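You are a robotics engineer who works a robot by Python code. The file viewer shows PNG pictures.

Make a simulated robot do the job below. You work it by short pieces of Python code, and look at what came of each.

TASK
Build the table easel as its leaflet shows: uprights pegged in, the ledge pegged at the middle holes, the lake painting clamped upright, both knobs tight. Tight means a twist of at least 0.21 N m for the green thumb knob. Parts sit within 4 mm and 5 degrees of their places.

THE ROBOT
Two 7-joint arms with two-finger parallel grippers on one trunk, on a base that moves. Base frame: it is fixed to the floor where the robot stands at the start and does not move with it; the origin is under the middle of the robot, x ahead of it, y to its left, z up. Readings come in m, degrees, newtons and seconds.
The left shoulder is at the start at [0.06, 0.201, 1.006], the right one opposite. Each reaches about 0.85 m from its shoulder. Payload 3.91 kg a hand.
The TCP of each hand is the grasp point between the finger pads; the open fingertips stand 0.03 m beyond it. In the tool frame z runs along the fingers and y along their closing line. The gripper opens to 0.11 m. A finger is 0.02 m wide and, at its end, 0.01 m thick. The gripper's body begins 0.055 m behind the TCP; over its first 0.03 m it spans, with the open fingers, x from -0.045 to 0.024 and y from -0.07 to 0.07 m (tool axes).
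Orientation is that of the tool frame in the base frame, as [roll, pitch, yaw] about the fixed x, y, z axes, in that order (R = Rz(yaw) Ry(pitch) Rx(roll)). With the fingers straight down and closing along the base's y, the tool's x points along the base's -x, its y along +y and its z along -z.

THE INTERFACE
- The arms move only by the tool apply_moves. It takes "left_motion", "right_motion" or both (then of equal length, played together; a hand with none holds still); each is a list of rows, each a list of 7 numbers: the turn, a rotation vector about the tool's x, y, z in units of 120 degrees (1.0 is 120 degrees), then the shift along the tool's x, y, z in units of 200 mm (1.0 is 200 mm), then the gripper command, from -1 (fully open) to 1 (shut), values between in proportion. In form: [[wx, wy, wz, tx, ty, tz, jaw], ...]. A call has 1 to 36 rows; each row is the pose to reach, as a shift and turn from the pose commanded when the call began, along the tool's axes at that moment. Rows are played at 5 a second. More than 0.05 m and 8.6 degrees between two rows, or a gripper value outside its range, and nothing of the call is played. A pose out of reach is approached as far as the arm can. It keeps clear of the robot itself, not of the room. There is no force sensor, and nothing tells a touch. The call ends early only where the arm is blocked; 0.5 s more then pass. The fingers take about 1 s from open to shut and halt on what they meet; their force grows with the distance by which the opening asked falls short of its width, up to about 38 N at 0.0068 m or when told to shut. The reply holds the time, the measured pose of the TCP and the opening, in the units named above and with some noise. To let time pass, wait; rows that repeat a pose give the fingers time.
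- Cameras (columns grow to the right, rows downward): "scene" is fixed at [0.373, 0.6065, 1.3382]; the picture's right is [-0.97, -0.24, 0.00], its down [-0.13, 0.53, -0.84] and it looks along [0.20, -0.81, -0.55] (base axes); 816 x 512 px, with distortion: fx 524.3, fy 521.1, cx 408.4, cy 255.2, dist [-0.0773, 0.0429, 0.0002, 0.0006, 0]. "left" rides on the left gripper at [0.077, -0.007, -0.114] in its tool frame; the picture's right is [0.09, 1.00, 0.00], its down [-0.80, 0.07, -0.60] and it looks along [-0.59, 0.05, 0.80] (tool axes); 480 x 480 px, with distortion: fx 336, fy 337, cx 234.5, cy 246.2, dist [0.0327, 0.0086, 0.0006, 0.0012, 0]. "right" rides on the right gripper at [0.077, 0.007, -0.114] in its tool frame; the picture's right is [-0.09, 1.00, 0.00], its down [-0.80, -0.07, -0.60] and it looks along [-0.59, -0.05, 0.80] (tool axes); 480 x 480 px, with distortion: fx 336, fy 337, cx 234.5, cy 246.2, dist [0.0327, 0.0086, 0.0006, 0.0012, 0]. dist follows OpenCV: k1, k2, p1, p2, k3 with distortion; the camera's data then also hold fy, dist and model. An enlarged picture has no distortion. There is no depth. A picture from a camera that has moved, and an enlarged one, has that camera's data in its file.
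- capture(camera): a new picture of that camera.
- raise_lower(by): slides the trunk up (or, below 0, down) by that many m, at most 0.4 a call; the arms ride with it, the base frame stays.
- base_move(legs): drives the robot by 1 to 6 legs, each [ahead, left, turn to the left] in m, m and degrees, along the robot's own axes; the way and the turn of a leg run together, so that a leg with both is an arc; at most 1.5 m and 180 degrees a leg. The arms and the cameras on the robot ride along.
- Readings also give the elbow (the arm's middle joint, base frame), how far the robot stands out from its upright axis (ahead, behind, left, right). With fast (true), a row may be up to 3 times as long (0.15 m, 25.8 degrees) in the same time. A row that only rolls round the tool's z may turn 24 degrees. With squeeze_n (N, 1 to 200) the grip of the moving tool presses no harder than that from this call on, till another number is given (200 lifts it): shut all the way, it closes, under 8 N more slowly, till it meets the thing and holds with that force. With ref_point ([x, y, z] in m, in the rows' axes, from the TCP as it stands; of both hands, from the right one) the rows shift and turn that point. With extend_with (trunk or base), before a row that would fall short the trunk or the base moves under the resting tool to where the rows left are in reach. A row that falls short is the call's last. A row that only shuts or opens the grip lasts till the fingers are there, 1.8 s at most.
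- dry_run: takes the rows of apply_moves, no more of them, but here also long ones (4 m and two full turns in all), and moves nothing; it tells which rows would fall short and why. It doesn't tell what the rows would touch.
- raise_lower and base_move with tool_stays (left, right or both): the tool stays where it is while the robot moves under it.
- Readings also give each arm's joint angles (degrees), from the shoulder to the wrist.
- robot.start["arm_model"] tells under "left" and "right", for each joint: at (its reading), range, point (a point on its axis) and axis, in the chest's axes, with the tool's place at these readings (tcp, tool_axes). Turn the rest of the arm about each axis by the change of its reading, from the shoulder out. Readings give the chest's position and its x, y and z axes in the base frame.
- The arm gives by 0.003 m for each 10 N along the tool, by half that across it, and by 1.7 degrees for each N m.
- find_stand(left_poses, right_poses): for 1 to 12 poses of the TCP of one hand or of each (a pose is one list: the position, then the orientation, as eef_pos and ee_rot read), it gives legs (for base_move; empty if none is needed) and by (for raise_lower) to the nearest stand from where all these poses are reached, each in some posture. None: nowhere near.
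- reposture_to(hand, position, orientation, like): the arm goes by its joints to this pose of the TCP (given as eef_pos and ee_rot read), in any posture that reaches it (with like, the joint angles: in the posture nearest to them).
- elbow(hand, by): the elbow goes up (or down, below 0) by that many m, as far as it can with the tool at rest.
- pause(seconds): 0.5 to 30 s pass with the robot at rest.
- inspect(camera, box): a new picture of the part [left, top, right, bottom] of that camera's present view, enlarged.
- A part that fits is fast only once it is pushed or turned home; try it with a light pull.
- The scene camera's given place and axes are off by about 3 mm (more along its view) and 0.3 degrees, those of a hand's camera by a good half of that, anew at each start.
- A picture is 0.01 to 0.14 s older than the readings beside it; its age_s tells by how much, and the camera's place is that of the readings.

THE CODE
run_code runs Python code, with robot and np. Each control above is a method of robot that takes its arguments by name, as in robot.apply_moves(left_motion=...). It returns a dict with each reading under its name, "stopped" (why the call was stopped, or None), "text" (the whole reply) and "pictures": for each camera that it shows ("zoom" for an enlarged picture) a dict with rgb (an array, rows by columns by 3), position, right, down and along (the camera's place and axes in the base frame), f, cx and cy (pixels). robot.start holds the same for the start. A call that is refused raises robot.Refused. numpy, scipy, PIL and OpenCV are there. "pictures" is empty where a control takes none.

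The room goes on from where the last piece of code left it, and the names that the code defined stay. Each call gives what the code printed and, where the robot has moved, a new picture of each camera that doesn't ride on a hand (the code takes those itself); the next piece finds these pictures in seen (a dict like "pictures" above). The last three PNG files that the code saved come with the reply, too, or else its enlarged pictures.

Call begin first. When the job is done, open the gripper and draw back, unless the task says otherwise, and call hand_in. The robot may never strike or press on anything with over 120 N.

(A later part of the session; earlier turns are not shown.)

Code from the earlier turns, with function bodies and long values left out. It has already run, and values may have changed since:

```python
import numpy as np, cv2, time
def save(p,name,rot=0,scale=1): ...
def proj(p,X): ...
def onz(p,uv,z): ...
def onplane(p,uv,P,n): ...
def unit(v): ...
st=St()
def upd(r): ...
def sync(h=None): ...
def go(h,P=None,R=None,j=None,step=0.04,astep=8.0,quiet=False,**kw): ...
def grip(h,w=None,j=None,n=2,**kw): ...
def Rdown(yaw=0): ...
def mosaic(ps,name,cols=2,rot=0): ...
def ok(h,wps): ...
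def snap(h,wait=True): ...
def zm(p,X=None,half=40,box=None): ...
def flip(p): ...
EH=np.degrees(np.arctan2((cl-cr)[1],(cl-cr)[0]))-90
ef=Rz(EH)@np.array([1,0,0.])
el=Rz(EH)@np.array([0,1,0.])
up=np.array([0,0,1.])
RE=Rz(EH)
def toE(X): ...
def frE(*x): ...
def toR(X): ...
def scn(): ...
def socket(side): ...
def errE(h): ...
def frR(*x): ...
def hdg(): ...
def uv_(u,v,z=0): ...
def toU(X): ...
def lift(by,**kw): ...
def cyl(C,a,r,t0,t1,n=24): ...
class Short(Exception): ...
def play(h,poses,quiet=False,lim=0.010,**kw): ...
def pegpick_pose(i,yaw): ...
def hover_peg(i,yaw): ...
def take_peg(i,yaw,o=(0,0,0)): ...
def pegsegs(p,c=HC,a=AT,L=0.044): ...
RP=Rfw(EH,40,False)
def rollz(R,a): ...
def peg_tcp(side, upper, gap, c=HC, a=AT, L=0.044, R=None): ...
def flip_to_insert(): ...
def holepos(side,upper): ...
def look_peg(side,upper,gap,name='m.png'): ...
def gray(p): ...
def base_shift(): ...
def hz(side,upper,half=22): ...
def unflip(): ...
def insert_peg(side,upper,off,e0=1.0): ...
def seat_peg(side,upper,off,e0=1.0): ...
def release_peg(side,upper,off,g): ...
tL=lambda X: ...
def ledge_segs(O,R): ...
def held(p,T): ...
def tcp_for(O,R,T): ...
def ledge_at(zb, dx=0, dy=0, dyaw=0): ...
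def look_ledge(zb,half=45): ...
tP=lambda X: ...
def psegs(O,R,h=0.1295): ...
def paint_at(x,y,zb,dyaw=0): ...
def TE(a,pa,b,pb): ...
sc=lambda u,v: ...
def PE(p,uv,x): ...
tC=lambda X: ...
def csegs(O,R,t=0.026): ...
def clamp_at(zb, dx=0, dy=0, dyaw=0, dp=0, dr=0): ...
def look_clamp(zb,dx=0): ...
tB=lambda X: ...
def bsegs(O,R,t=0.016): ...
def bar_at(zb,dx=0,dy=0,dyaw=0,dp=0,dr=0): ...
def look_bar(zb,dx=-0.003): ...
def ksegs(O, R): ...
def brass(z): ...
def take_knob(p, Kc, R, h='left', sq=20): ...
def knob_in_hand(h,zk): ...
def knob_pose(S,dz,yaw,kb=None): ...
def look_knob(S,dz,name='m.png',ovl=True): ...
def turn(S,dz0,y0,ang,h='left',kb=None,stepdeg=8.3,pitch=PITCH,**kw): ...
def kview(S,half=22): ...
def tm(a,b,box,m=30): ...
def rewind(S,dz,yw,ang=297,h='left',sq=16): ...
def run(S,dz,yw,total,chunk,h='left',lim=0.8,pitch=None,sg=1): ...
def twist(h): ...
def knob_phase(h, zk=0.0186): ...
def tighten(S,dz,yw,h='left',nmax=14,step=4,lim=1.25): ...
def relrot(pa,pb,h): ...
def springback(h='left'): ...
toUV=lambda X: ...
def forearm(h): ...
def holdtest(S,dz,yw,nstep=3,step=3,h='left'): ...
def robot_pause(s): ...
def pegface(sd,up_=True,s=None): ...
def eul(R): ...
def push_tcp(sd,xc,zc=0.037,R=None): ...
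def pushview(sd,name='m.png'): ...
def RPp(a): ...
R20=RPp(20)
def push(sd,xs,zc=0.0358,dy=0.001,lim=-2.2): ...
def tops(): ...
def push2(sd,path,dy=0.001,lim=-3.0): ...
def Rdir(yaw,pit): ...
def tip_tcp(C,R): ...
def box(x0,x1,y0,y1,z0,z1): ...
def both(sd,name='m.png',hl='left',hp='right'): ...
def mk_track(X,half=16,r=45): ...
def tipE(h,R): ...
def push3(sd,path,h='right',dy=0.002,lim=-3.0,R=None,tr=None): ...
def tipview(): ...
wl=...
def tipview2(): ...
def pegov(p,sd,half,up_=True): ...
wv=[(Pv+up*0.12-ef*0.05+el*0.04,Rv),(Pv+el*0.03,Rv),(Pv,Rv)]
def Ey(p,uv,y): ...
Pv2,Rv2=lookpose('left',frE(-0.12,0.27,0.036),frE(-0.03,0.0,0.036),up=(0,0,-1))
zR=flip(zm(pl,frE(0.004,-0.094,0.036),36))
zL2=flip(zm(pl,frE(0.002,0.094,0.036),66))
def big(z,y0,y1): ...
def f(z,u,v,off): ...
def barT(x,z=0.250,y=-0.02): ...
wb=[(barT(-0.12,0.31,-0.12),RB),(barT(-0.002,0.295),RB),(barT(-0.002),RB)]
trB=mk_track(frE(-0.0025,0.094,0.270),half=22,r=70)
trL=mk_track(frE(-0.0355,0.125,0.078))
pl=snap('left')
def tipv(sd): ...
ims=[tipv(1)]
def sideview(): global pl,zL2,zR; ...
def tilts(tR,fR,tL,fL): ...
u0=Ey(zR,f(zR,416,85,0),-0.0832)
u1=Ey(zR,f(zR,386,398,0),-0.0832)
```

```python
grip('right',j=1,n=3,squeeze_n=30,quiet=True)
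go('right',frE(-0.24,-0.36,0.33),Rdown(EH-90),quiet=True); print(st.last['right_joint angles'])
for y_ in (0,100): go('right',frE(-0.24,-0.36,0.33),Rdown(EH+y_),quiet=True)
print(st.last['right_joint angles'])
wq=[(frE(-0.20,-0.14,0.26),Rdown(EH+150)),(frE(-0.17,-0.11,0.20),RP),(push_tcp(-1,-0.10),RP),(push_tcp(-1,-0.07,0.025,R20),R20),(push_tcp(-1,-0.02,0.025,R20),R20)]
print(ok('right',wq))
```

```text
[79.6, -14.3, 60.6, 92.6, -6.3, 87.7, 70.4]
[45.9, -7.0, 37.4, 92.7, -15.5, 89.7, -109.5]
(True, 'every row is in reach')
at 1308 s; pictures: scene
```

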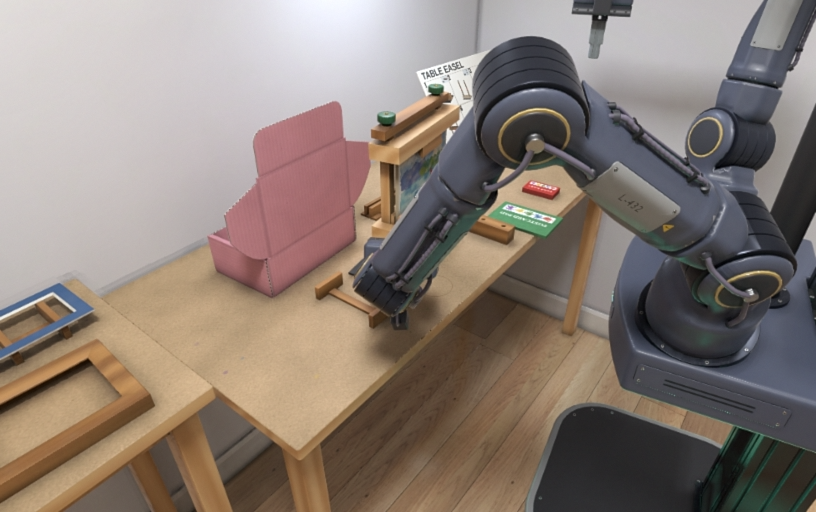

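```python
for w in wq[:4]:
    go('right',*w,quiet=True); print(st.last['right_joint angles'],errE('right')[0])
go('right',push_tcp(-1,-0.034,0.025,R20),R20,quiet=True); print(errE('right')[0],tipE('right',R20))
def sv2():
    p=snap('left'); z=flip(zm(p,frE(0.0,-0.094,0.028),40)); im=cv2.resize(np.ascontiguousarray(z['rgb'][100:400]),None,fx=2,fy=2,interpolation=cv2.INTER_CUBIC)
    save((255*(im/255.)**0.75).astype(np.uint8),'m.png')
sv2()
```

```text
[19.3, 19.5, 59.0, 101.3, -32.2, 84.0, -102.7] [-2.7  2.   1.1]
[10.0, 17.5, 54.0, 134.6, -97.2, 54.3, -72.2] [-0.   1.1  1.3]
[6.5, 53.3, 35.6, 132.0, -135.7, 70.0, -50.7] [ 1.3 -0.2 -1. ]
[4.9, 68.5, 23.8, 128.5, -163.5, 91.2, -39.2] [ 1.2 -0.2 -1.3]
[ 0.7 -0.4  1.4] [-33.3 -94.6  26.3]
at 1315 s; pictures: scene, m.png
```

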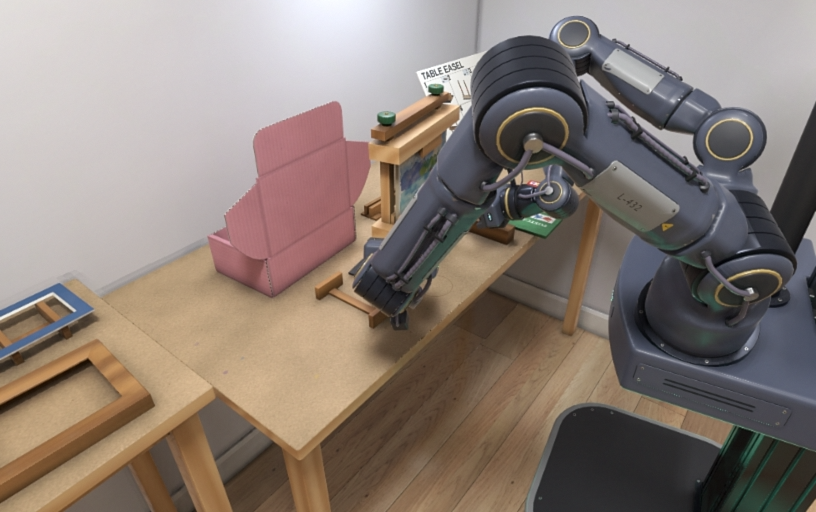

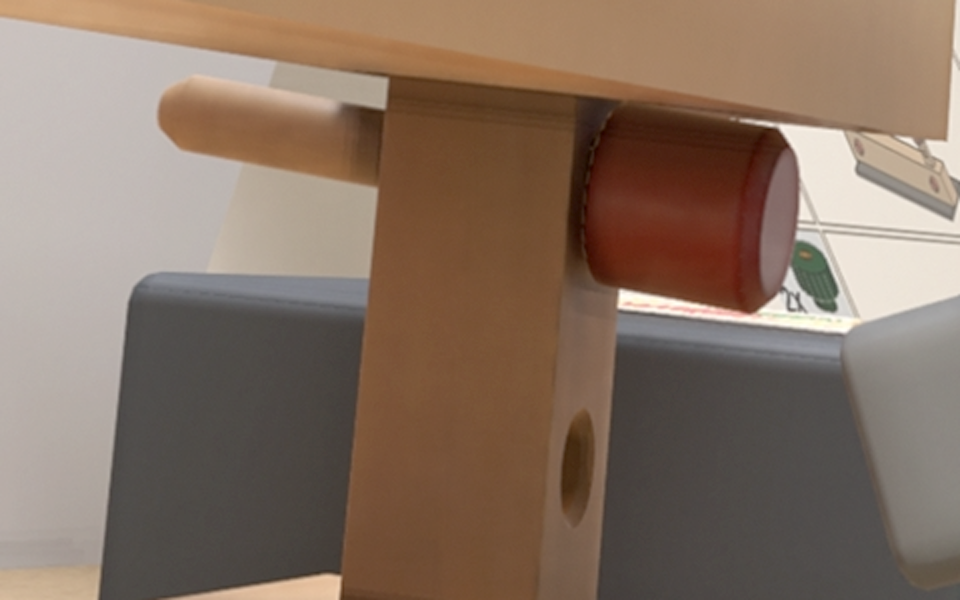

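```python
def mk_htrack(X,half=30,r=26,ref=None):
    def getz(p): return zm(p,X,half)
    z0=getz(snap('left')); u,v=np.round(proj(z0,X)[0]).astype(int); g0=gray(z0); t=g0[v-r:v+r,u-r:u+r].copy()
    box0=None
    def g(p):
        z=getz(p); w=gray(z)[v-r-40:v+r+40,u-r-40:u+r+40]; res=cv2.matchTemplate(w,t,cv2.TM_CCOEFF_NORMED); _,mx,_,l=cv2.minMaxLoc(res)
        Y=onplane(z,(u+l[0]-40,v+l[1]-40),X,el); Y0=onplane(z0,(u,v),X,el); return np.round((Y-Y0)@RE*1000,1)[[0,2]],round(mx,2)
    return g
tR=mk_htrack(frE(0.032,-0.0942,0.0404),half=30,r=40); tL=mk_htrack(frE(0.032,0.0942,0.0392),half=50,r=40); tU=mk_htrack(frE(-0.0097,-0.0942,0.019),half=30,r=50)
def rep():
    p=snap('left'); return tR(p),tL(p),tU(p)
go('right',push_tcp(-1,-0.034,0.0228,R20),R20,quiet=True); print(tipE('right',R20))
for x in (-0.028,-0.024,-0.0215):
    go('right',push_tcp(-1,x,0.0228,R20),R20,quiet=True); print(tipE('right',R20),rep())
sv2()
```

```text
[-33.8 -93.6  21.9]
[-27.4 -92.4  22.8] ((array([0.2, 0.2]), 1.0), (array([0.1, 0.1]), 1.0), (array([0.2, 0.2]), 0.99))
[-23.8 -93.8  23.3] ((array([0.2, 0.2]), 1.0), (array([0.1, 0.1]), 1.0), (array([0.2, 0.2]), 1.0))
[-21.  -95.1  22.6] ((array([0.3, 0.2]), 1.0), (array([0.1, 0.1]), 1.0), (array([0.2, 0.2]), 1.0))
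at 1321 s; pictures: scene, m.png
```

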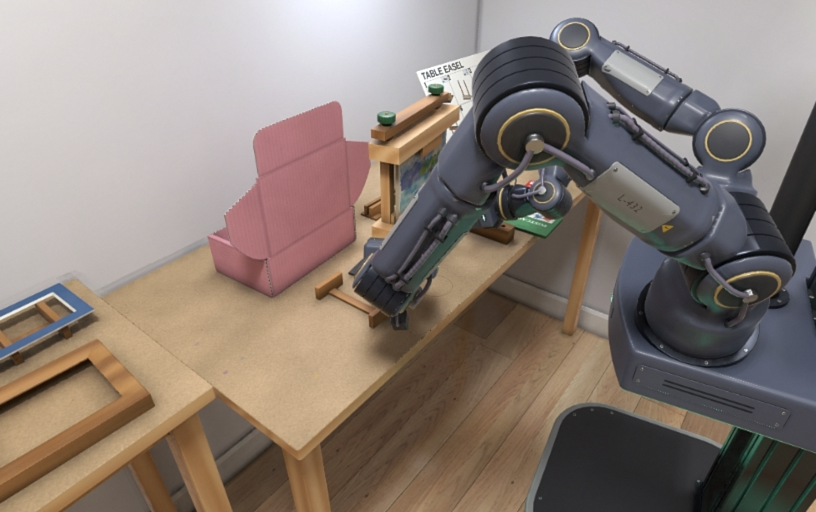

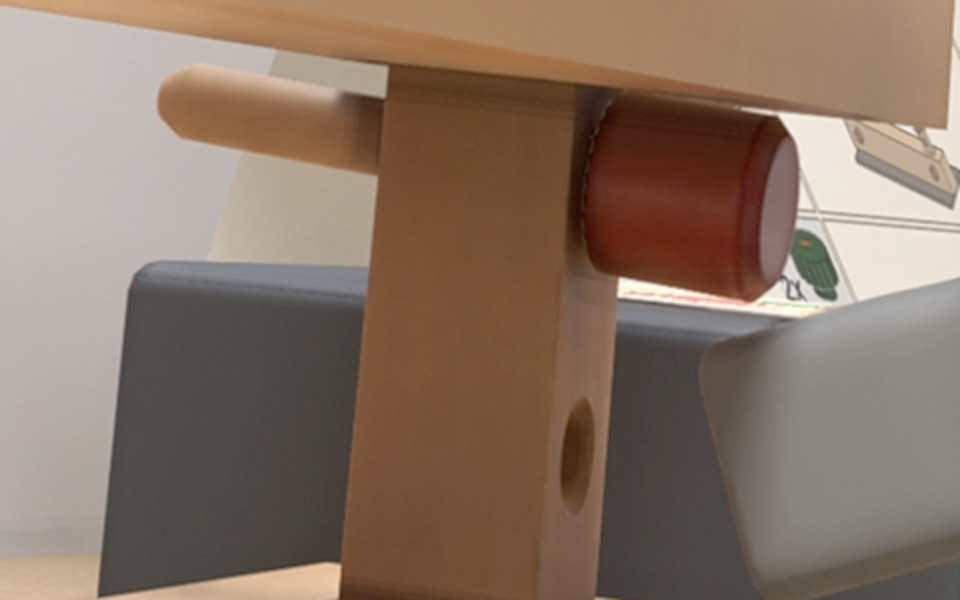

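```python
zc=0.0236
for i in range(14):
    zc+=0.0004
    go('right',push_tcp(-1,-0.0215,zc,R20),R20,quiet=True); r_=rep(); d=r_[0][0][1]-r_[2][0][1]
    print(round(zc,4),tipE('right',R20),'tip dz',round(d,1),[x[0] for x in r_])
    if d<-0.9 or abs(r_[2][0][0])>0.7 or r_[2][0][1]>0.9: break
sv2()
```

```text
0.024 [-21.2 -91.8  24.9] tip dz 0.0 [array([0.3, 0.2]), array([0.1, 0.1]), array([0.2, 0.2])]
0.0244 [-21.2 -91.8  24.8] tip dz 0.0 [array([0.2, 0.2]), array([0.1, 0.1]), array([0.2, 0.2])]
0.0248 [-20.8 -94.1  24.3] tip dz 0.0 [array([0.2, 0.2]), array([0.1, 0.1]), array([0.2, 0.2])]
0.0252 [-20.8 -94.   24.3] tip dz 0.0 [array([0.2, 0.2]), array([0.1, 0.1]), array([0.2, 0.2])]
0.0256 [-20.6 -94.   25.6] tip dz 0.0 [array([0.2, 0.2]), array([0.1, 0.1]), array([0.2, 0.2])]
0.026 [-22.2 -93.7  25. ] tip dz 0.0 [array([0.4, 0.2]), array([-0. ,  0.2]), array([0.2, 0.2])]
0.0264 [-22.2 -93.7  25.1] tip dz 0.0 [array([0.4, 0.2]), array([-0.1,  0.4]), array([0.2, 0.2])]
0.0268 [-21.9 -94.7  26.2] tip dz -2.2 [array([ 1.1, -2. ]), array([ 0.2, -0. ]), array([0.5, 0.2])]
at 1329 s; pictures: scene, m.png
```

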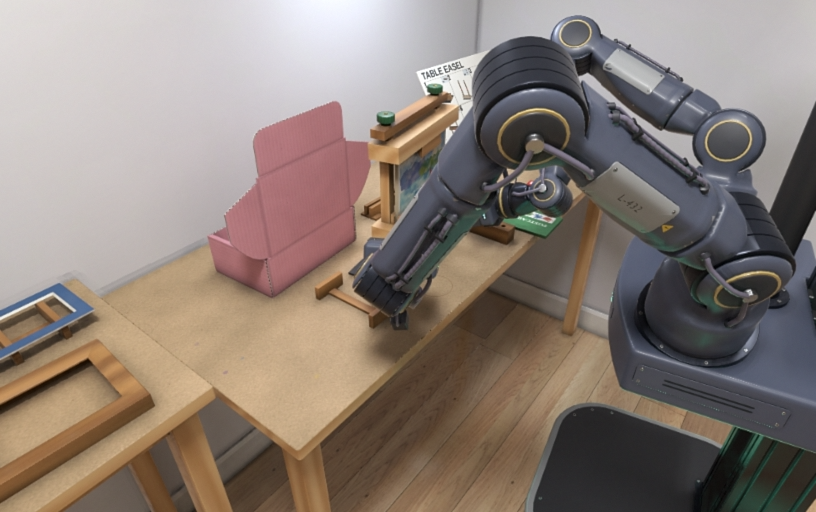

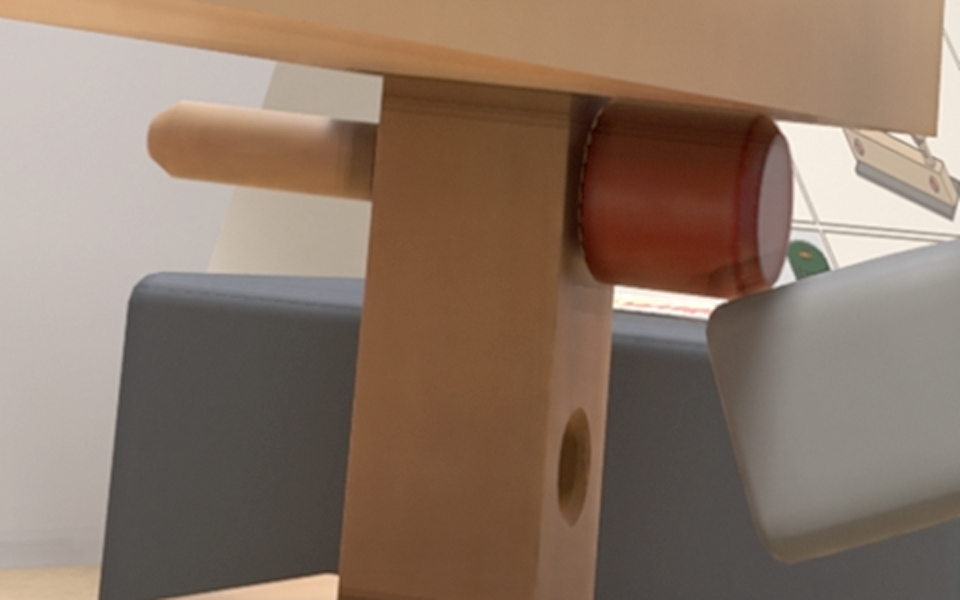

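```python
for z_ in (0.0262,0.0256,0.025,0.024,0.023):
    go('right',push_tcp(-1,-0.0215,z_,R20),R20,quiet=True); r_=rep(); print(z_,tipE('right',R20),[x[0] for x in r_])
go('right',push_tcp(-1,-0.035,0.023,R20),R20,quiet=True); go('right',push_tcp(-1,-0.08,0.03,R20),R20,quiet=True)
print(rep()); robot_pause(20); print(rep()); sideview()
```

```text
0.0262 [-21.9 -94.7  26.2] [array([ 1.3, -2.1]), array([-0.3,  0.5]), array([0.8, 0.2])]
0.0256 [-21.6 -93.   26. ] [array([ 0.7, -0.2]), array([-0.9,  1. ]), array([0.6, 0.2])]
0.025 [-21.7 -93.3  24.3] [array([0.6, 0.2]), array([-0.9,  1. ]), array([0.6, 0.2])]
0.024 [-21.7 -93.2  23.9] [array([0.9, 0.1]), array([-0.8,  1.1]), array([0.8, 0.2])]
0.023 [-21.5 -93.7  23.2] [array([0.6, 0.2]), array([-0.9,  1.1]), array([0.6, 0.2])]
((array([0.7, 0.2]), 1.0), (array([-1.1,  1.1]), 0.94), (array([0.6, 0.2]), 0.98))
((array([0.6, 0.2]), 1.0), (array([-0.9,  1. ]), 0.94), (array([0.6, 0.2]), 0.99))
at 1356 s; pictures: scene, m.png
```

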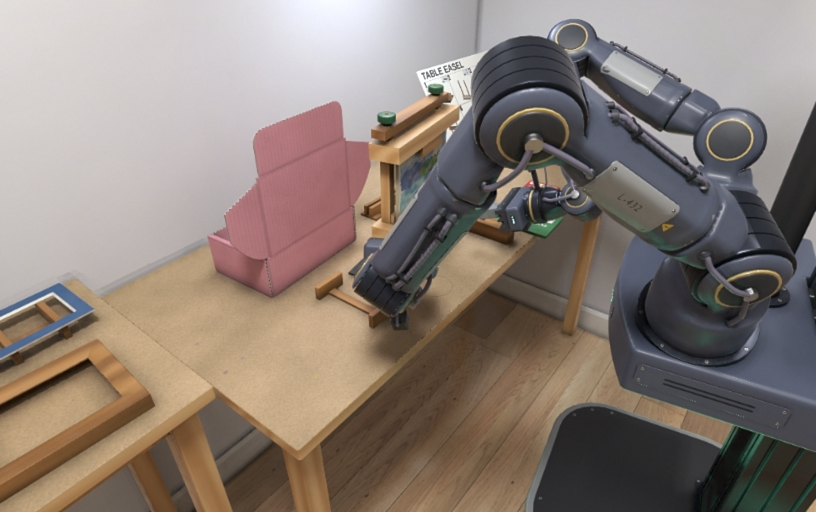

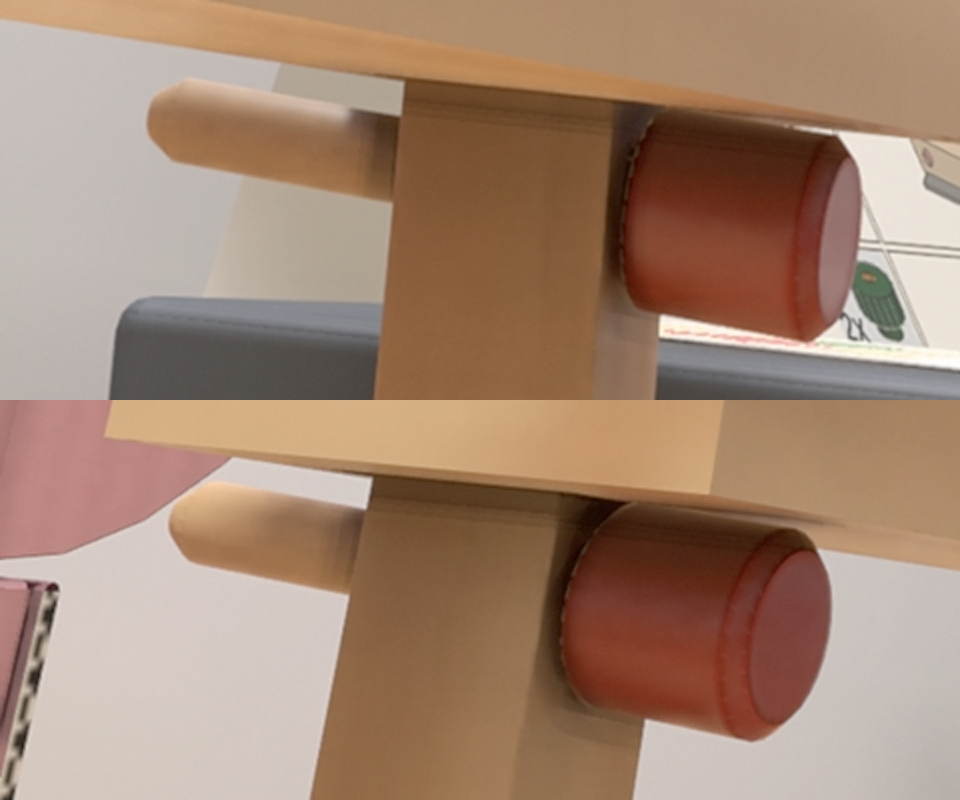

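```python
tilts((179,120),(837,242),(207,522),(789,637))
R14=RPp(14)
print(ok('right',[(push_tcp(-1,-0.08,0.036,R14),R14),(push_tcp(-1,-0.021,0.037,R14),R14),(push_tcp(-1,-0.07,0.036,R14),R14),(push_tcp(1,-0.07,0.036,R14),R14),(push_tcp(1,-0.021,0.037,R14),R14)]))
go('left',Pv2+el*0.03+up*0.01,Rv2,quiet=True); go('left',*wv[0],quiet=True); go('left',frE(-0.20,0.26,0.28),Rdown(EH-78),quiet=True); print(st.last['left_joint angles'])
RBL=Rdir(90,105)
def barL(x,z=0.251,y=0.015): return frE(x,y,z)-RBL[:,2]*0.024
wbl=[(barL(-0.12,0.31,0.12),RBL),(barL(-0.004,0.295),RBL),(barL(-0.004),RBL)]
print(np.round(RBL.T@RE,2),ok('left',wbl))
```

```text
R [ 30.6 -94.2  40.5] [-26.4 -94.2  35.7] 4.81
L [30.  94.2 40.5] [-26.7  94.2  35.6] 4.94
(True, 'every row is in reach')
[-6.8, 1.5, -3.7, 98.6, -20.3, 81.7, -71.3]
[[ 0.    0.97 -0.26]
 [ 1.   -0.    0.  ]
 [-0.   -0.26 -0.97]] (True, 'every row is in reach')
at 1361 s; pictures: scene
```

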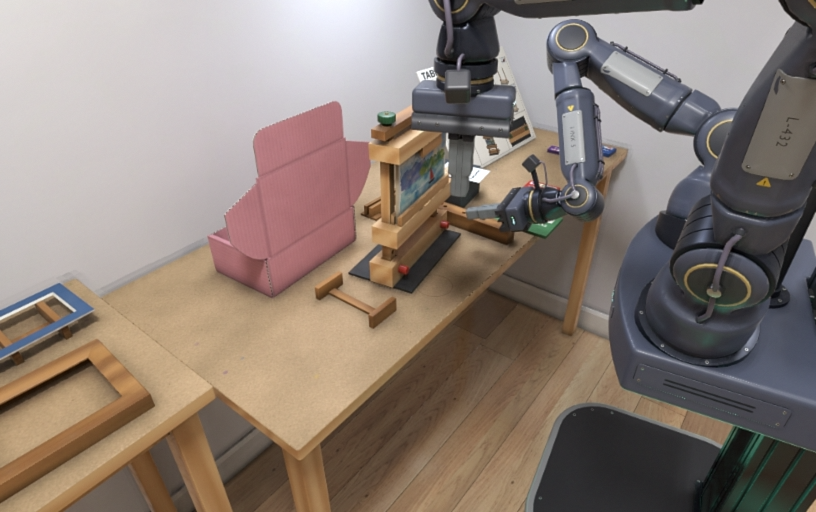

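```python
grip('left',w=0.05,n=4,squeeze_n=8,quiet=True)
go('left',*wbl[0],quiet=True); go('left',*wbl[1],quiet=True); print(st.last['left_joint angles'],errE('left')[0])
trB=mk_track(frE(-0.0025,0.094,0.270),half=22,r=70); trL=mk_track(frE(-0.0355,0.125,0.078)); print(tops())
go('left',barL(-0.004,0.275),RBL,quiet=True); go('left',barL(-0.004),RBL,quiet=True); print(errE('left')[0],trB())
grip('left',w=0.033,n=3,quiet=True); print(errE('left')[0],st.last['left_grip_width'],trB())
pl=snap('left'); zb=zm(pl,frE(-0.003,0.015,0.259),60)
mosaic([zb,zm(scn(),frE(-0.003,0.015,0.255),22)['rgb'][:480,168:648]],'m.png')
```

```text
[-20.5, 44.5, 2.6, 44.2, -6.5, 93.2, -67.5] [-0.4 -1.6 -3.4]
[array([ -3. ,  94.5, 277.7]), array([ -5.6, -94.5, 275.5])]
[ 0.2 -0.5 -2.2] (array([0., 0.]), 0.89)
[ 0.5 -0.3 -1.8] 0.0336 (array([0., 0.]), 0.92)
at 1370 s; pictures: scene, m.png
```

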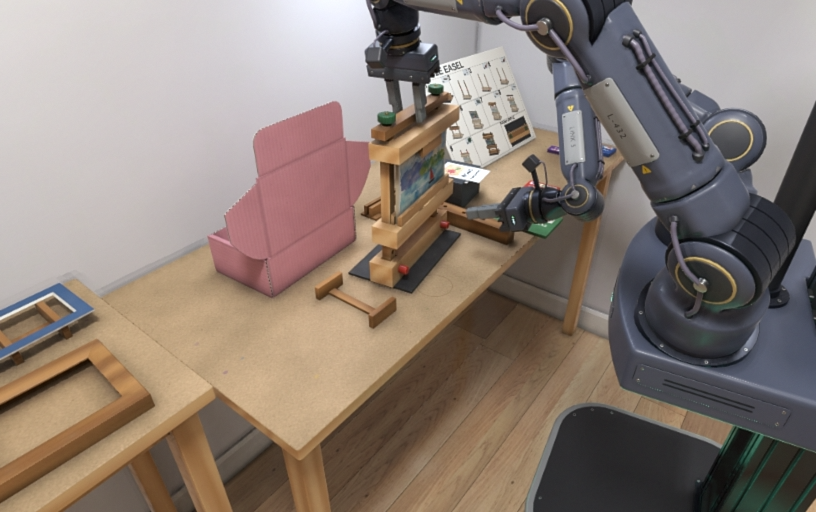

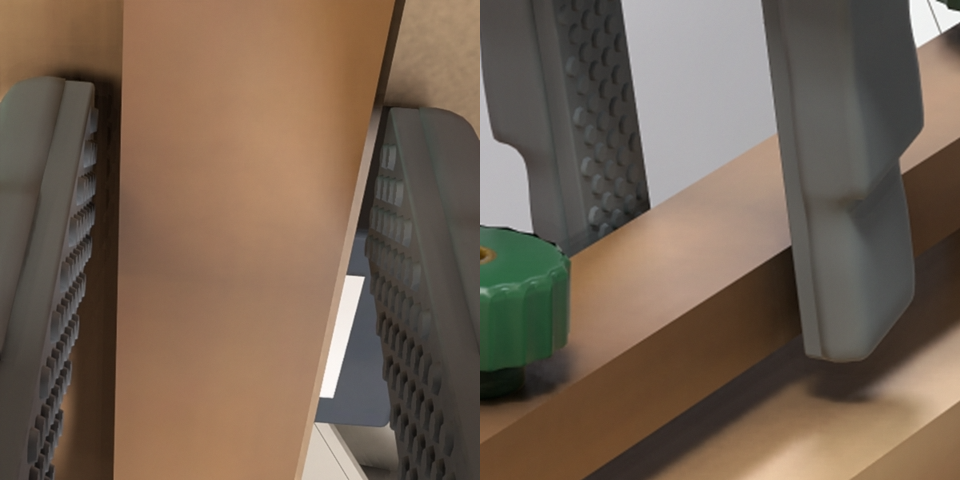

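```python
trB=mk_track(frE(-0.0025,0.125,0.252),half=18,r=60); trB2=mk_track(frE(-0.015,-0.125,0.252),half=14,r=50)
grip('left',j=1,n=6,squeeze_n=12,quiet=True); print(errE('left')[0],st.last['left_grip_width'],trB(),trB2(),trL(),base_shift())
def headview(sd):
    go('right',push_tcp(sd,-0.085,0.025,R14),R14,quiet=True); robot_pause(0.5)
    z=zm(snap('right'),frE(-0.018,sd*0.094,0.027),32)['rgb']; return (255*(z/255.)**0.6).astype(np.uint8)
def sliver(sd): return zm(scn(),frE(-0.024,sd*0.094,0.031),8)['rgb'][:480,168:648]
hR0=headview(-1); hL0=headview(1); sR0=sliver(-1); sL0=sliver(1)
mosaic([hL0,hR0,sL0,sR0],'m.png'); print(st.last['right_joint angles'])
```

```text
[ 0.7 -0.1 -2.2] 0.0255 (array([ 0.8, -0.4]), 0.99) (array([0., 0.]), 0.99) (array([ 0.3, -0.2]), 1.0) [(array([0.1, 0.1]), 0.98), (array([0.1, 0.1]), 0.98)]
[-35.2, 80.0, 17.1, 104.5, -135.8, 91.2, -30.1]
at 1376 s; pictures: scene, m.png
```

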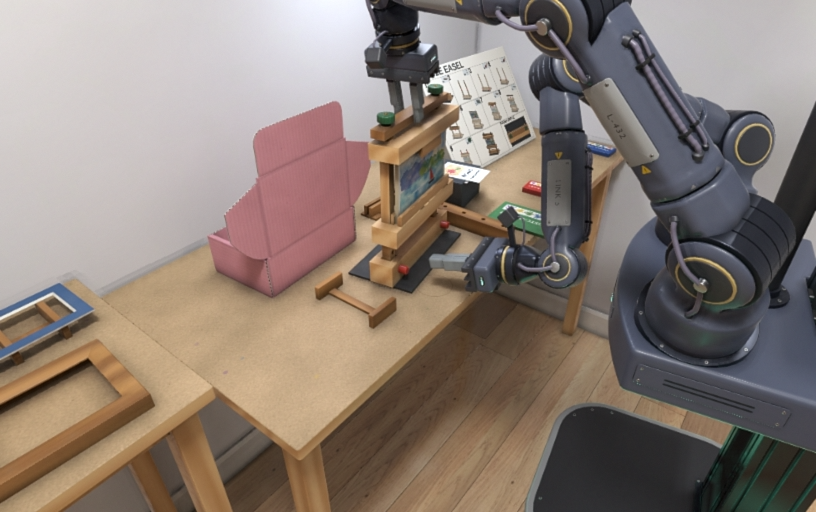

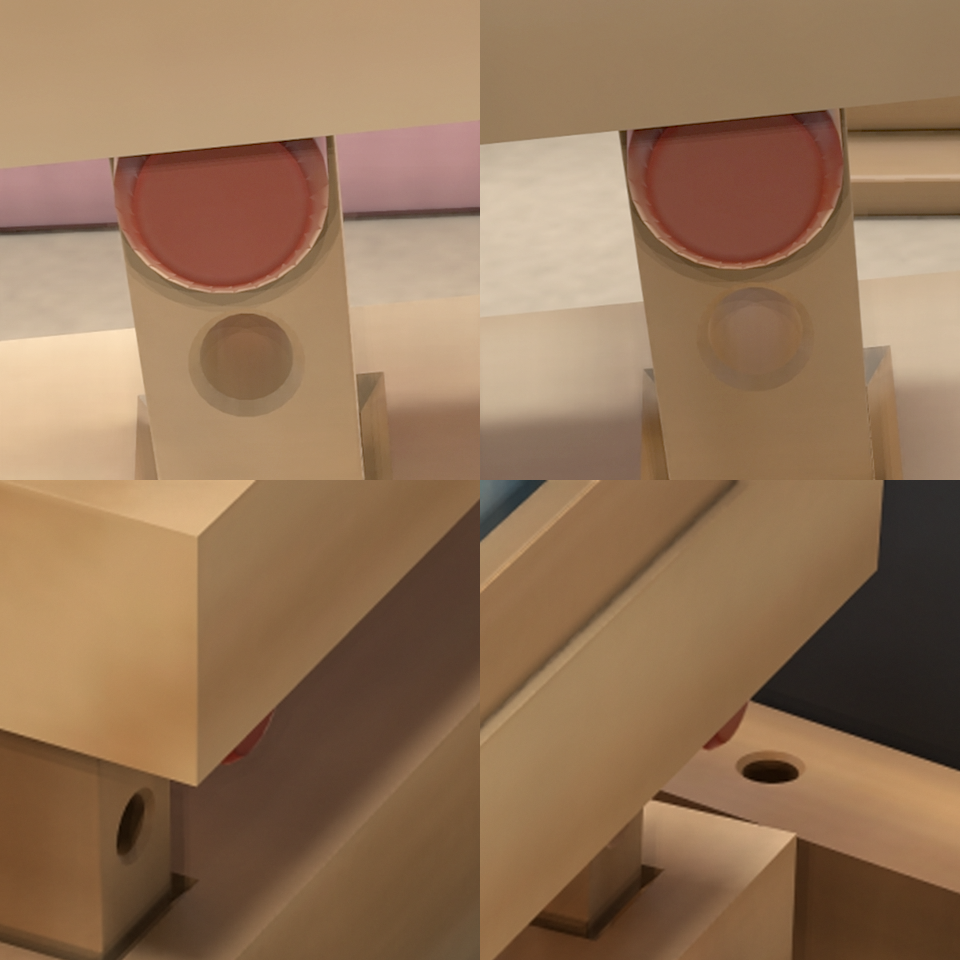

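```python
def press(sd,path,lim=-2.2):
    go('right',push_tcp(sd,-0.045,path[0][1],R14),R14,quiet=True)
    for x,zc in path:
        go('right',push_tcp(sd,x,zc,R14),R14,quiet=True); e=errE('right'); print(x,zc,e[0],tipE('right',R14),trB()[0],trB2()[0],trL()[0])
        if e[0][0]<lim: break
    robot_pause(1.0); print('hold',errE('right')[0],tipE('right',R14),trB()[0],trB2()[0],trL()[0])
    for xx in (x-0.003,-0.033,-0.05): go('right',push_tcp(sd,xx,zc,R14),R14,quiet=True)
    print('off',trB()[0],trB2()[0],trL()[0])
press(1,[(-0.032,0.035),(-0.029,0.035),(-0.027,0.0353),(-0.0255,0.036),(-0.0245,0.0368),(-0.0235,0.0376),(-0.0228,0.0384)])
hL1=headview(1); mosaic([hL0,hL1,sliver(1),sliver(-1)],'m.png')
```

```text
-0.032 0.035 [-0.5 -0.8  1.4] [-32.4  93.5  36.2] [ 1.3 -0.6] [ 0.1 -0. ] [ 0.5 -0.3]
-0.029 0.035 [-1.7 -1.1 -0.3] [-30.7  93.2  34.6] [ 1.3 -0.6] [0. 0.] [ 0.4 -0.2]
-0.027 0.0353 [-0.1 -0.8  1.3] [-27.1  93.5  36.5] [ 1.3 -0.6] [0. 0.] [ 0.5 -0.4]
-0.0255 0.036 [-0.3 -0.9  0.5] [-25.8  93.4  36.4] [ 1.3 -0.6] [0. 0.] [ 0.5 -0.3]
-0.0245 0.0368 [-1.2 -0.9 -0.2] [-25.7  93.3  36.5] [ 1.3 -0.6] [0. 0.] [ 0.7 -0.3]
-0.0235 0.0376 [-1.3  0.3 -0.7] [-24.8  94.6  36.8] [ 1.6 -0.5] [0. 0.] [ 0.9 -0.4]
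-0.0228 0.0384 [-1.9  0.4 -1.4] [-24.7  94.7  36.9] [ 1.7 -0.5] [0. 0.] [ 0.9 -0.3]
hold [-1.7  0.4 -1.2] [-24.5  94.7  37. ] [ 1.9 -0.6] [0. 0.] [ 1.3 -0.1]
off [ 1.3 -0.6] [0. 0.] [ 0.5 -0.3]
at 1385 s; pictures: scene, m.png
```

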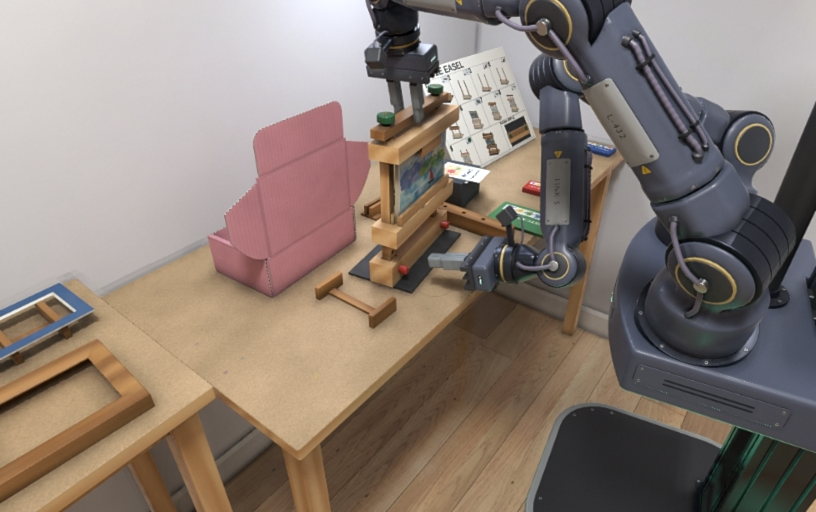

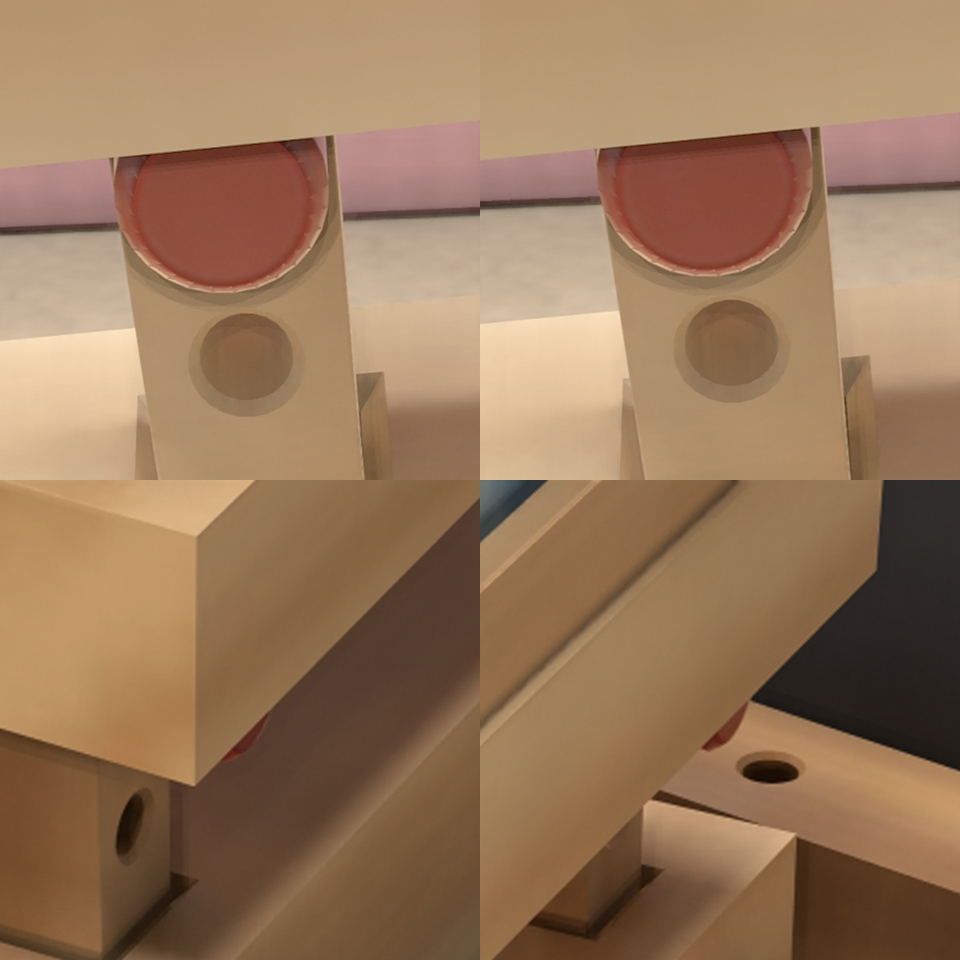

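```python
grip('left',w=0.05,n=4,quiet=True); print(trB()[0],trB2()[0],trL()[0])
go('left',*wbl[1],quiet=True); go('left',*wbl[0],quiet=True); go('left',frE(-0.20,0.26,0.28),Rdown(EH-78),j=1,quiet=True)
for yw_ in (0,15,30):
    R_=Rdir(yw_,-5); T=tip_tcp((-0.003,0,0.040),R_); d_=unit(R_[:,2]*[1,1,0])
    print(yw_,robot.find_stand(right_poses=[list(T)+eul(R_),list(T-d_*0.06)+eul(R_)],left_poses=[list(Pv2)+eul(Rv2)])['text'].replace('\n',' '))
    print('   ',ok('right',[(push_tcp(0,-0.085,0.04,R14),R14),(T-d_*0.06,R_),(T,R_)]))
s=scn(); print('table edge',[np.round(toE(onz(s,uv,0.74)),3) for uv in ((301,449),(420,340),(500,263))])
```

```text
[ 0.4 -0.1] [0. 0.] [ 0.3 -0.3]
0 legs: [] by: 0.0
    (True, 'every row is in reach')
15 legs: [] by: 0.0
    (True, 'every row is in reach')
30 legs: [] by: 0.0
    (True, 'every row is in reach')
table edge [array([-0.084,  0.489, -0.053]), array([-0.13 ,  0.222, -0.053]), array([-0.173, -0.06 , -0.053])]
at 1392 s; pictures: scene, 2904_zoom.png, 2906_zoom.png, 2908_zoom.png
```

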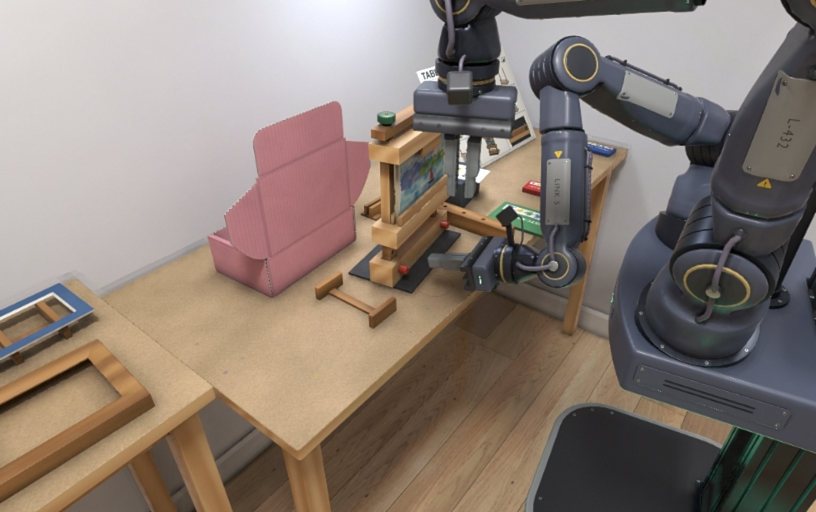

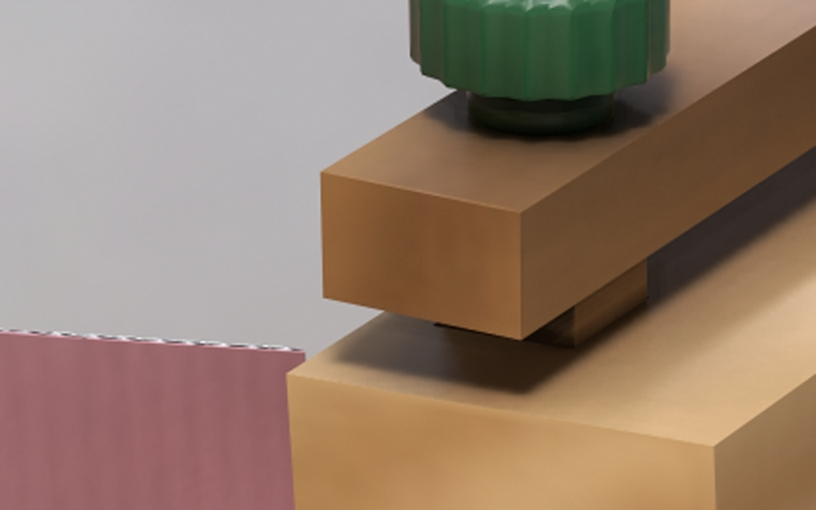

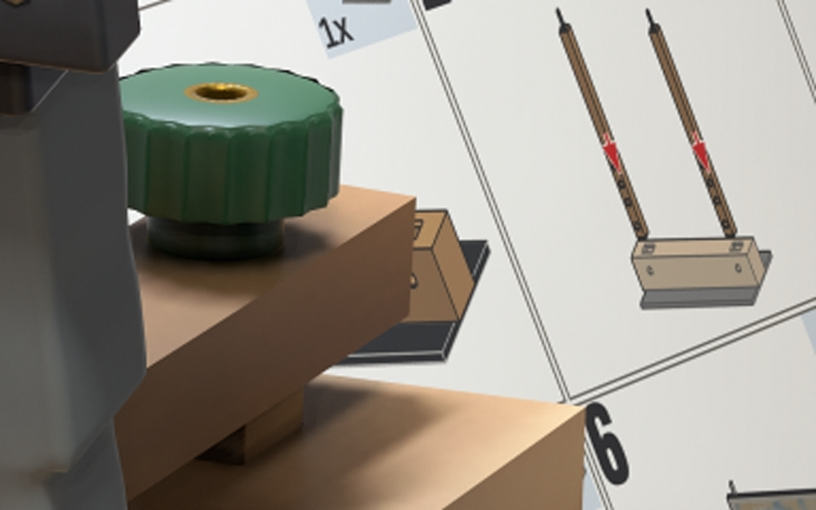

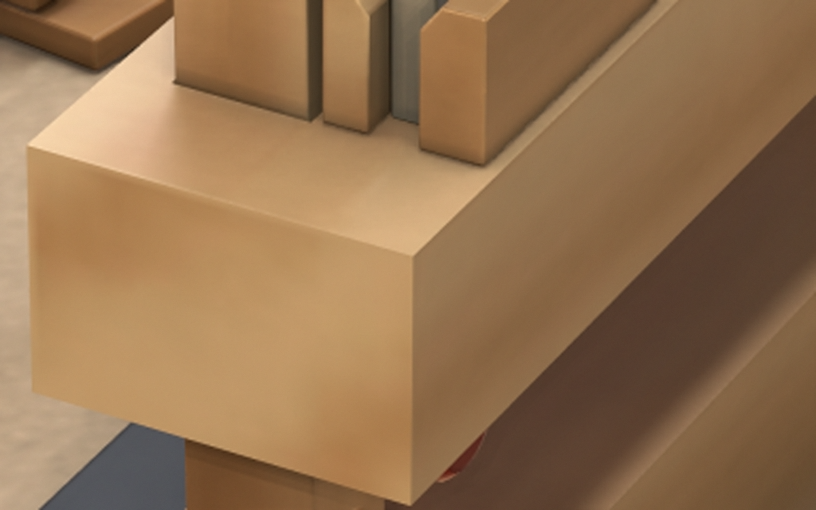

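```python
go('left',frE(-0.20,0.34,0.30),Rdown(EH-78),quiet=True)
RC_=Rdir(0,-5); TC=tip_tcp((-0.003,0,0.039),RC_)
go('right',push_tcp(0,-0.085,0.05,R14),R14,quiet=True)
go('right',TC-ef*0.075+up*0.012,RC_,quiet=True); print(st.last['right_joint angles'],errE('right'),np.round(toE(np.array(st.last['right_elbow'])),3))
go('right',TC-ef*0.045,RC_,quiet=True); print(st.last['right_joint angles'],errE('right'),tipE('right',RC_))
save(zm(scn(),frE(-0.13,0,0.02),75),'m.png')
```

```text
[-37.3, 82.6, -1.9, 113.1, -143.3, 106.4, -9.2] (array([ 1.1,  0.7, -1.5]), array([-0. ,  0. ,  0.1])) [-0.249 -0.049  0.324]
[-39.7, 84.2, -8.4, 107.6, -142.5, 99.1, -6.3] (array([ 1.9,  0.1, -1.6]), array([-0. , -0.2, -0.1])) [-46.2   0.1  37.5]
at 1396 s; pictures: scene, m.png
```

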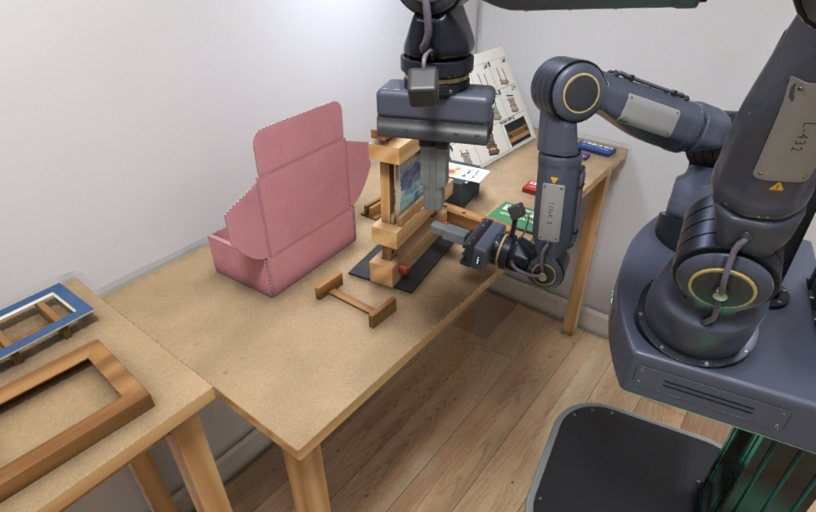

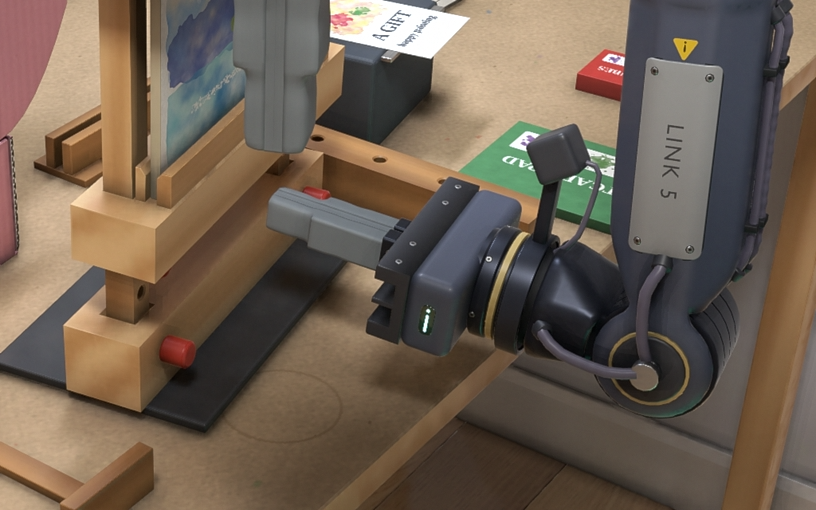

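```python
go('left',*wv[0],quiet=True); go('left',Pv2+el*0.03+up*0.01,Rv2,quiet=True); go('left',Pv2+el*0.01,Rv2,quiet=True); print(st.last['left_joint angles'])
for d in (0.03,0.015,0.0):
    go('right',TC-ef*d,RC_,quiet=True); print(errE('right')[0],tipE('right',RC_))
def sv3():
    p=snap('left'); z=flip(zm(p,frE(-0.005,0.06,0.036),75)); im=cv2.resize(np.ascontiguousarray(z['rgb'][110:370]),None,fx=2,fy=2,interpolation=cv2.INTER_CUBIC)
    save((255*(im/255.)**0.7).astype(np.uint8),'m.png')
sv3()
```

```text
[22.9, 44.8, -3.2, 99.7, 66.5, 64.0, -148.0]
[1.7 0.6 0.1] [-31.3   0.5  39.1]
[ 1.5 -0.   0. ] [-16.4  -0.2  39. ]
[ 0.1 -0.2 -0.3] [-2.9 -0.2 38.8]
at 1402 s; pictures: scene, m.png
```

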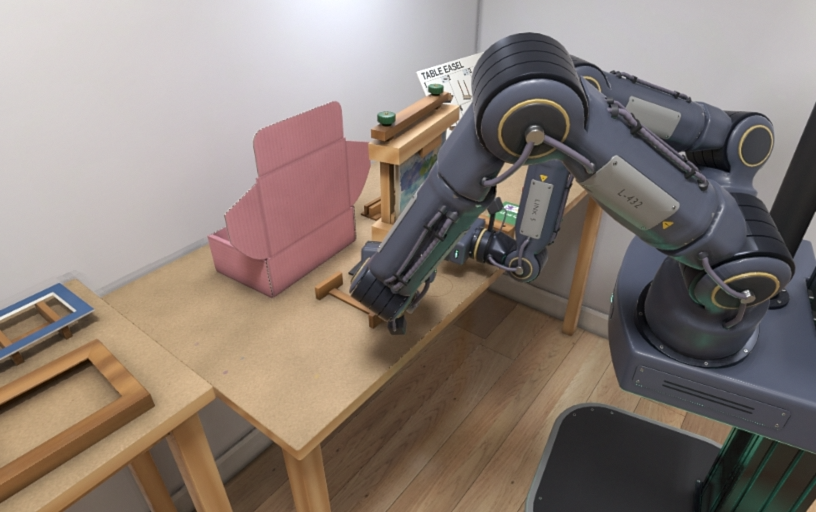

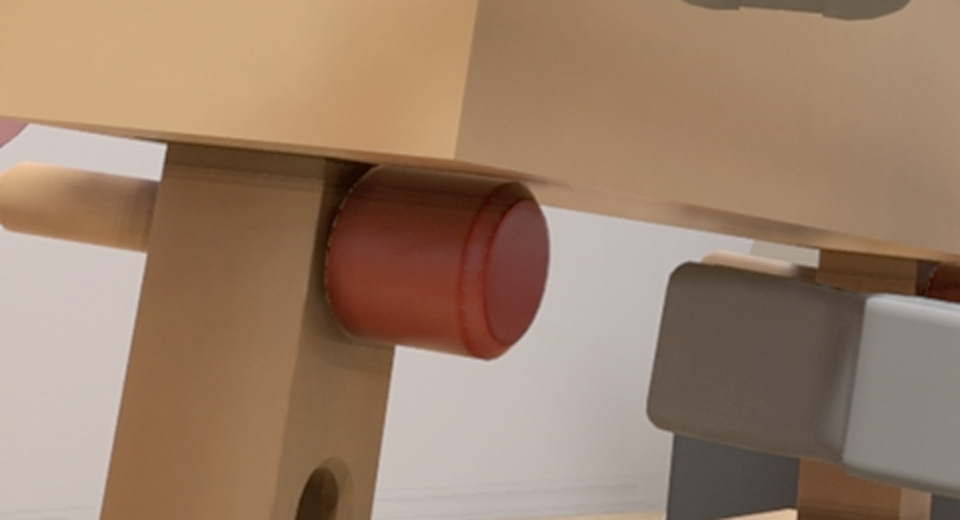

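```python
tL=mk_htrack(frE(0.031,0.0942,0.0405),half=50,r=40); tU=mk_htrack(frE(-0.0105,0.0942,0.019),half=50,r=45); tG=mk_htrack(frE(0.0145,0.125,0.0455),half=50,r=45)
trB=mk_track(frE(-0.0025,0.125,0.252),half=18,r=60)
def rep2():
    p=snap('left'); u=tU(p)[0]; return 'tip',np.round(tL(p)[0]-u,1),'ledge',np.round(tG(p)[0]-u,1),'upr',u,'top',trB()[0]
def tlift(by):
    r=upd(robot.raise_lower(by=by)); sync(); return r
z00=st.last['chest position'][2]
print(rep2())
for by in (0.003,0.001,0.001,0.001,0.001,0.001):
    r=tlift(by); q=rep2(); print(round(r['chest position'][2]-z00,4),tipE('right',RC_),q)
    if q[3][1]>1.6: break
sv3()
```

```text
('tip', array([0., 0.]), 'ledge', array([0., 0.]), 'upr', array([ 0., -0.]), 'top', array([0., 0.]))
0.0036 [-2.8  0.4 41.8] ('tip', array([1.2, 0.6]), 'ledge', array([0.3, 1.5]), 'upr', array([1.7, 0.6]), 'top', array([0., 0.]))
0.0035 [-3.9  0.4 43.7] ('tip', array([1.3, 0.7]), 'ledge', array([0.3, 1.8]), 'upr', array([1.6, 0.8]), 'top', array([0., 0.]))
at 1407 s; pictures: scene, m.png
```

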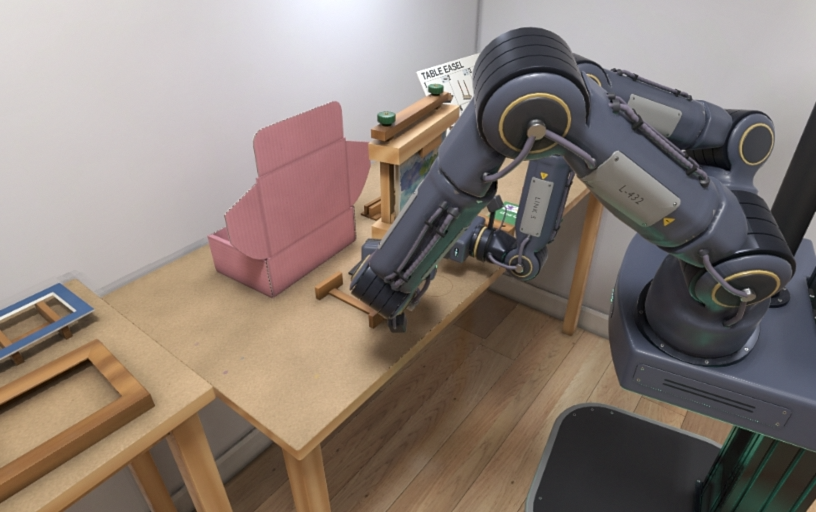

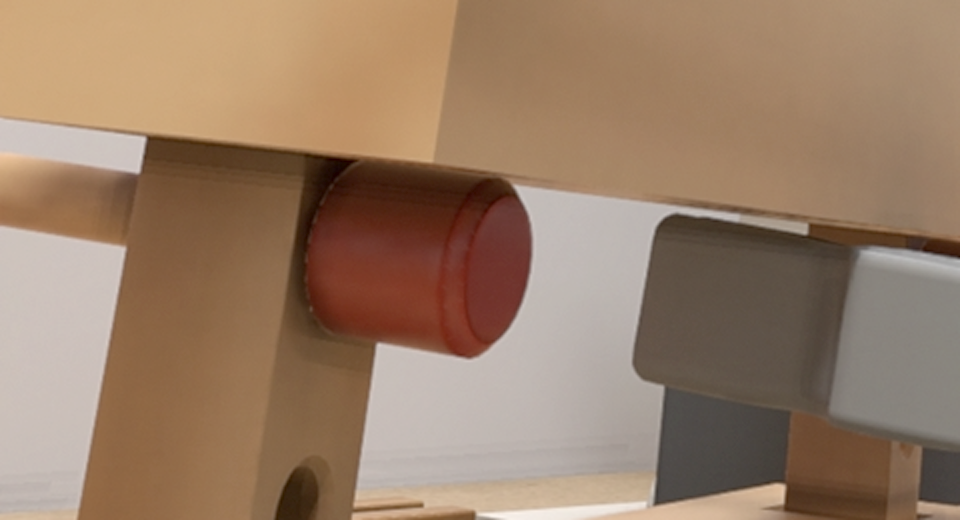

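```python
trC=mk_track(frE(-0.038,0.125,0.225),half=16,r=70)
r=tlift(0.0035); robot_pause(1.0); print(round(r['chest position'][2]-z00,4),tipE('right',RC_),'clamp',trC(),'top',trB())
def sv4(name='m.png'):
    global zL2
    p=snap('left'); zL2=flip(zm(p,frE(0.002,0.094,0.036),66)); z=flip(zm(p,frE(-0.005,-0.04,0.040),40))
    im=np.vstack([big(z,140,340),big(zL2,140,340)]); save((255*(im/255.)**0.7).astype(np.uint8),name)
sv4()
```

```text
0.0065 [-3.1 -1.5 43.5] clamp (array([-0.2,  0.2]), 1.0) top (array([-0.1,  0. ]), 1.0)
at 1409 s; pictures: scene, m.png
```

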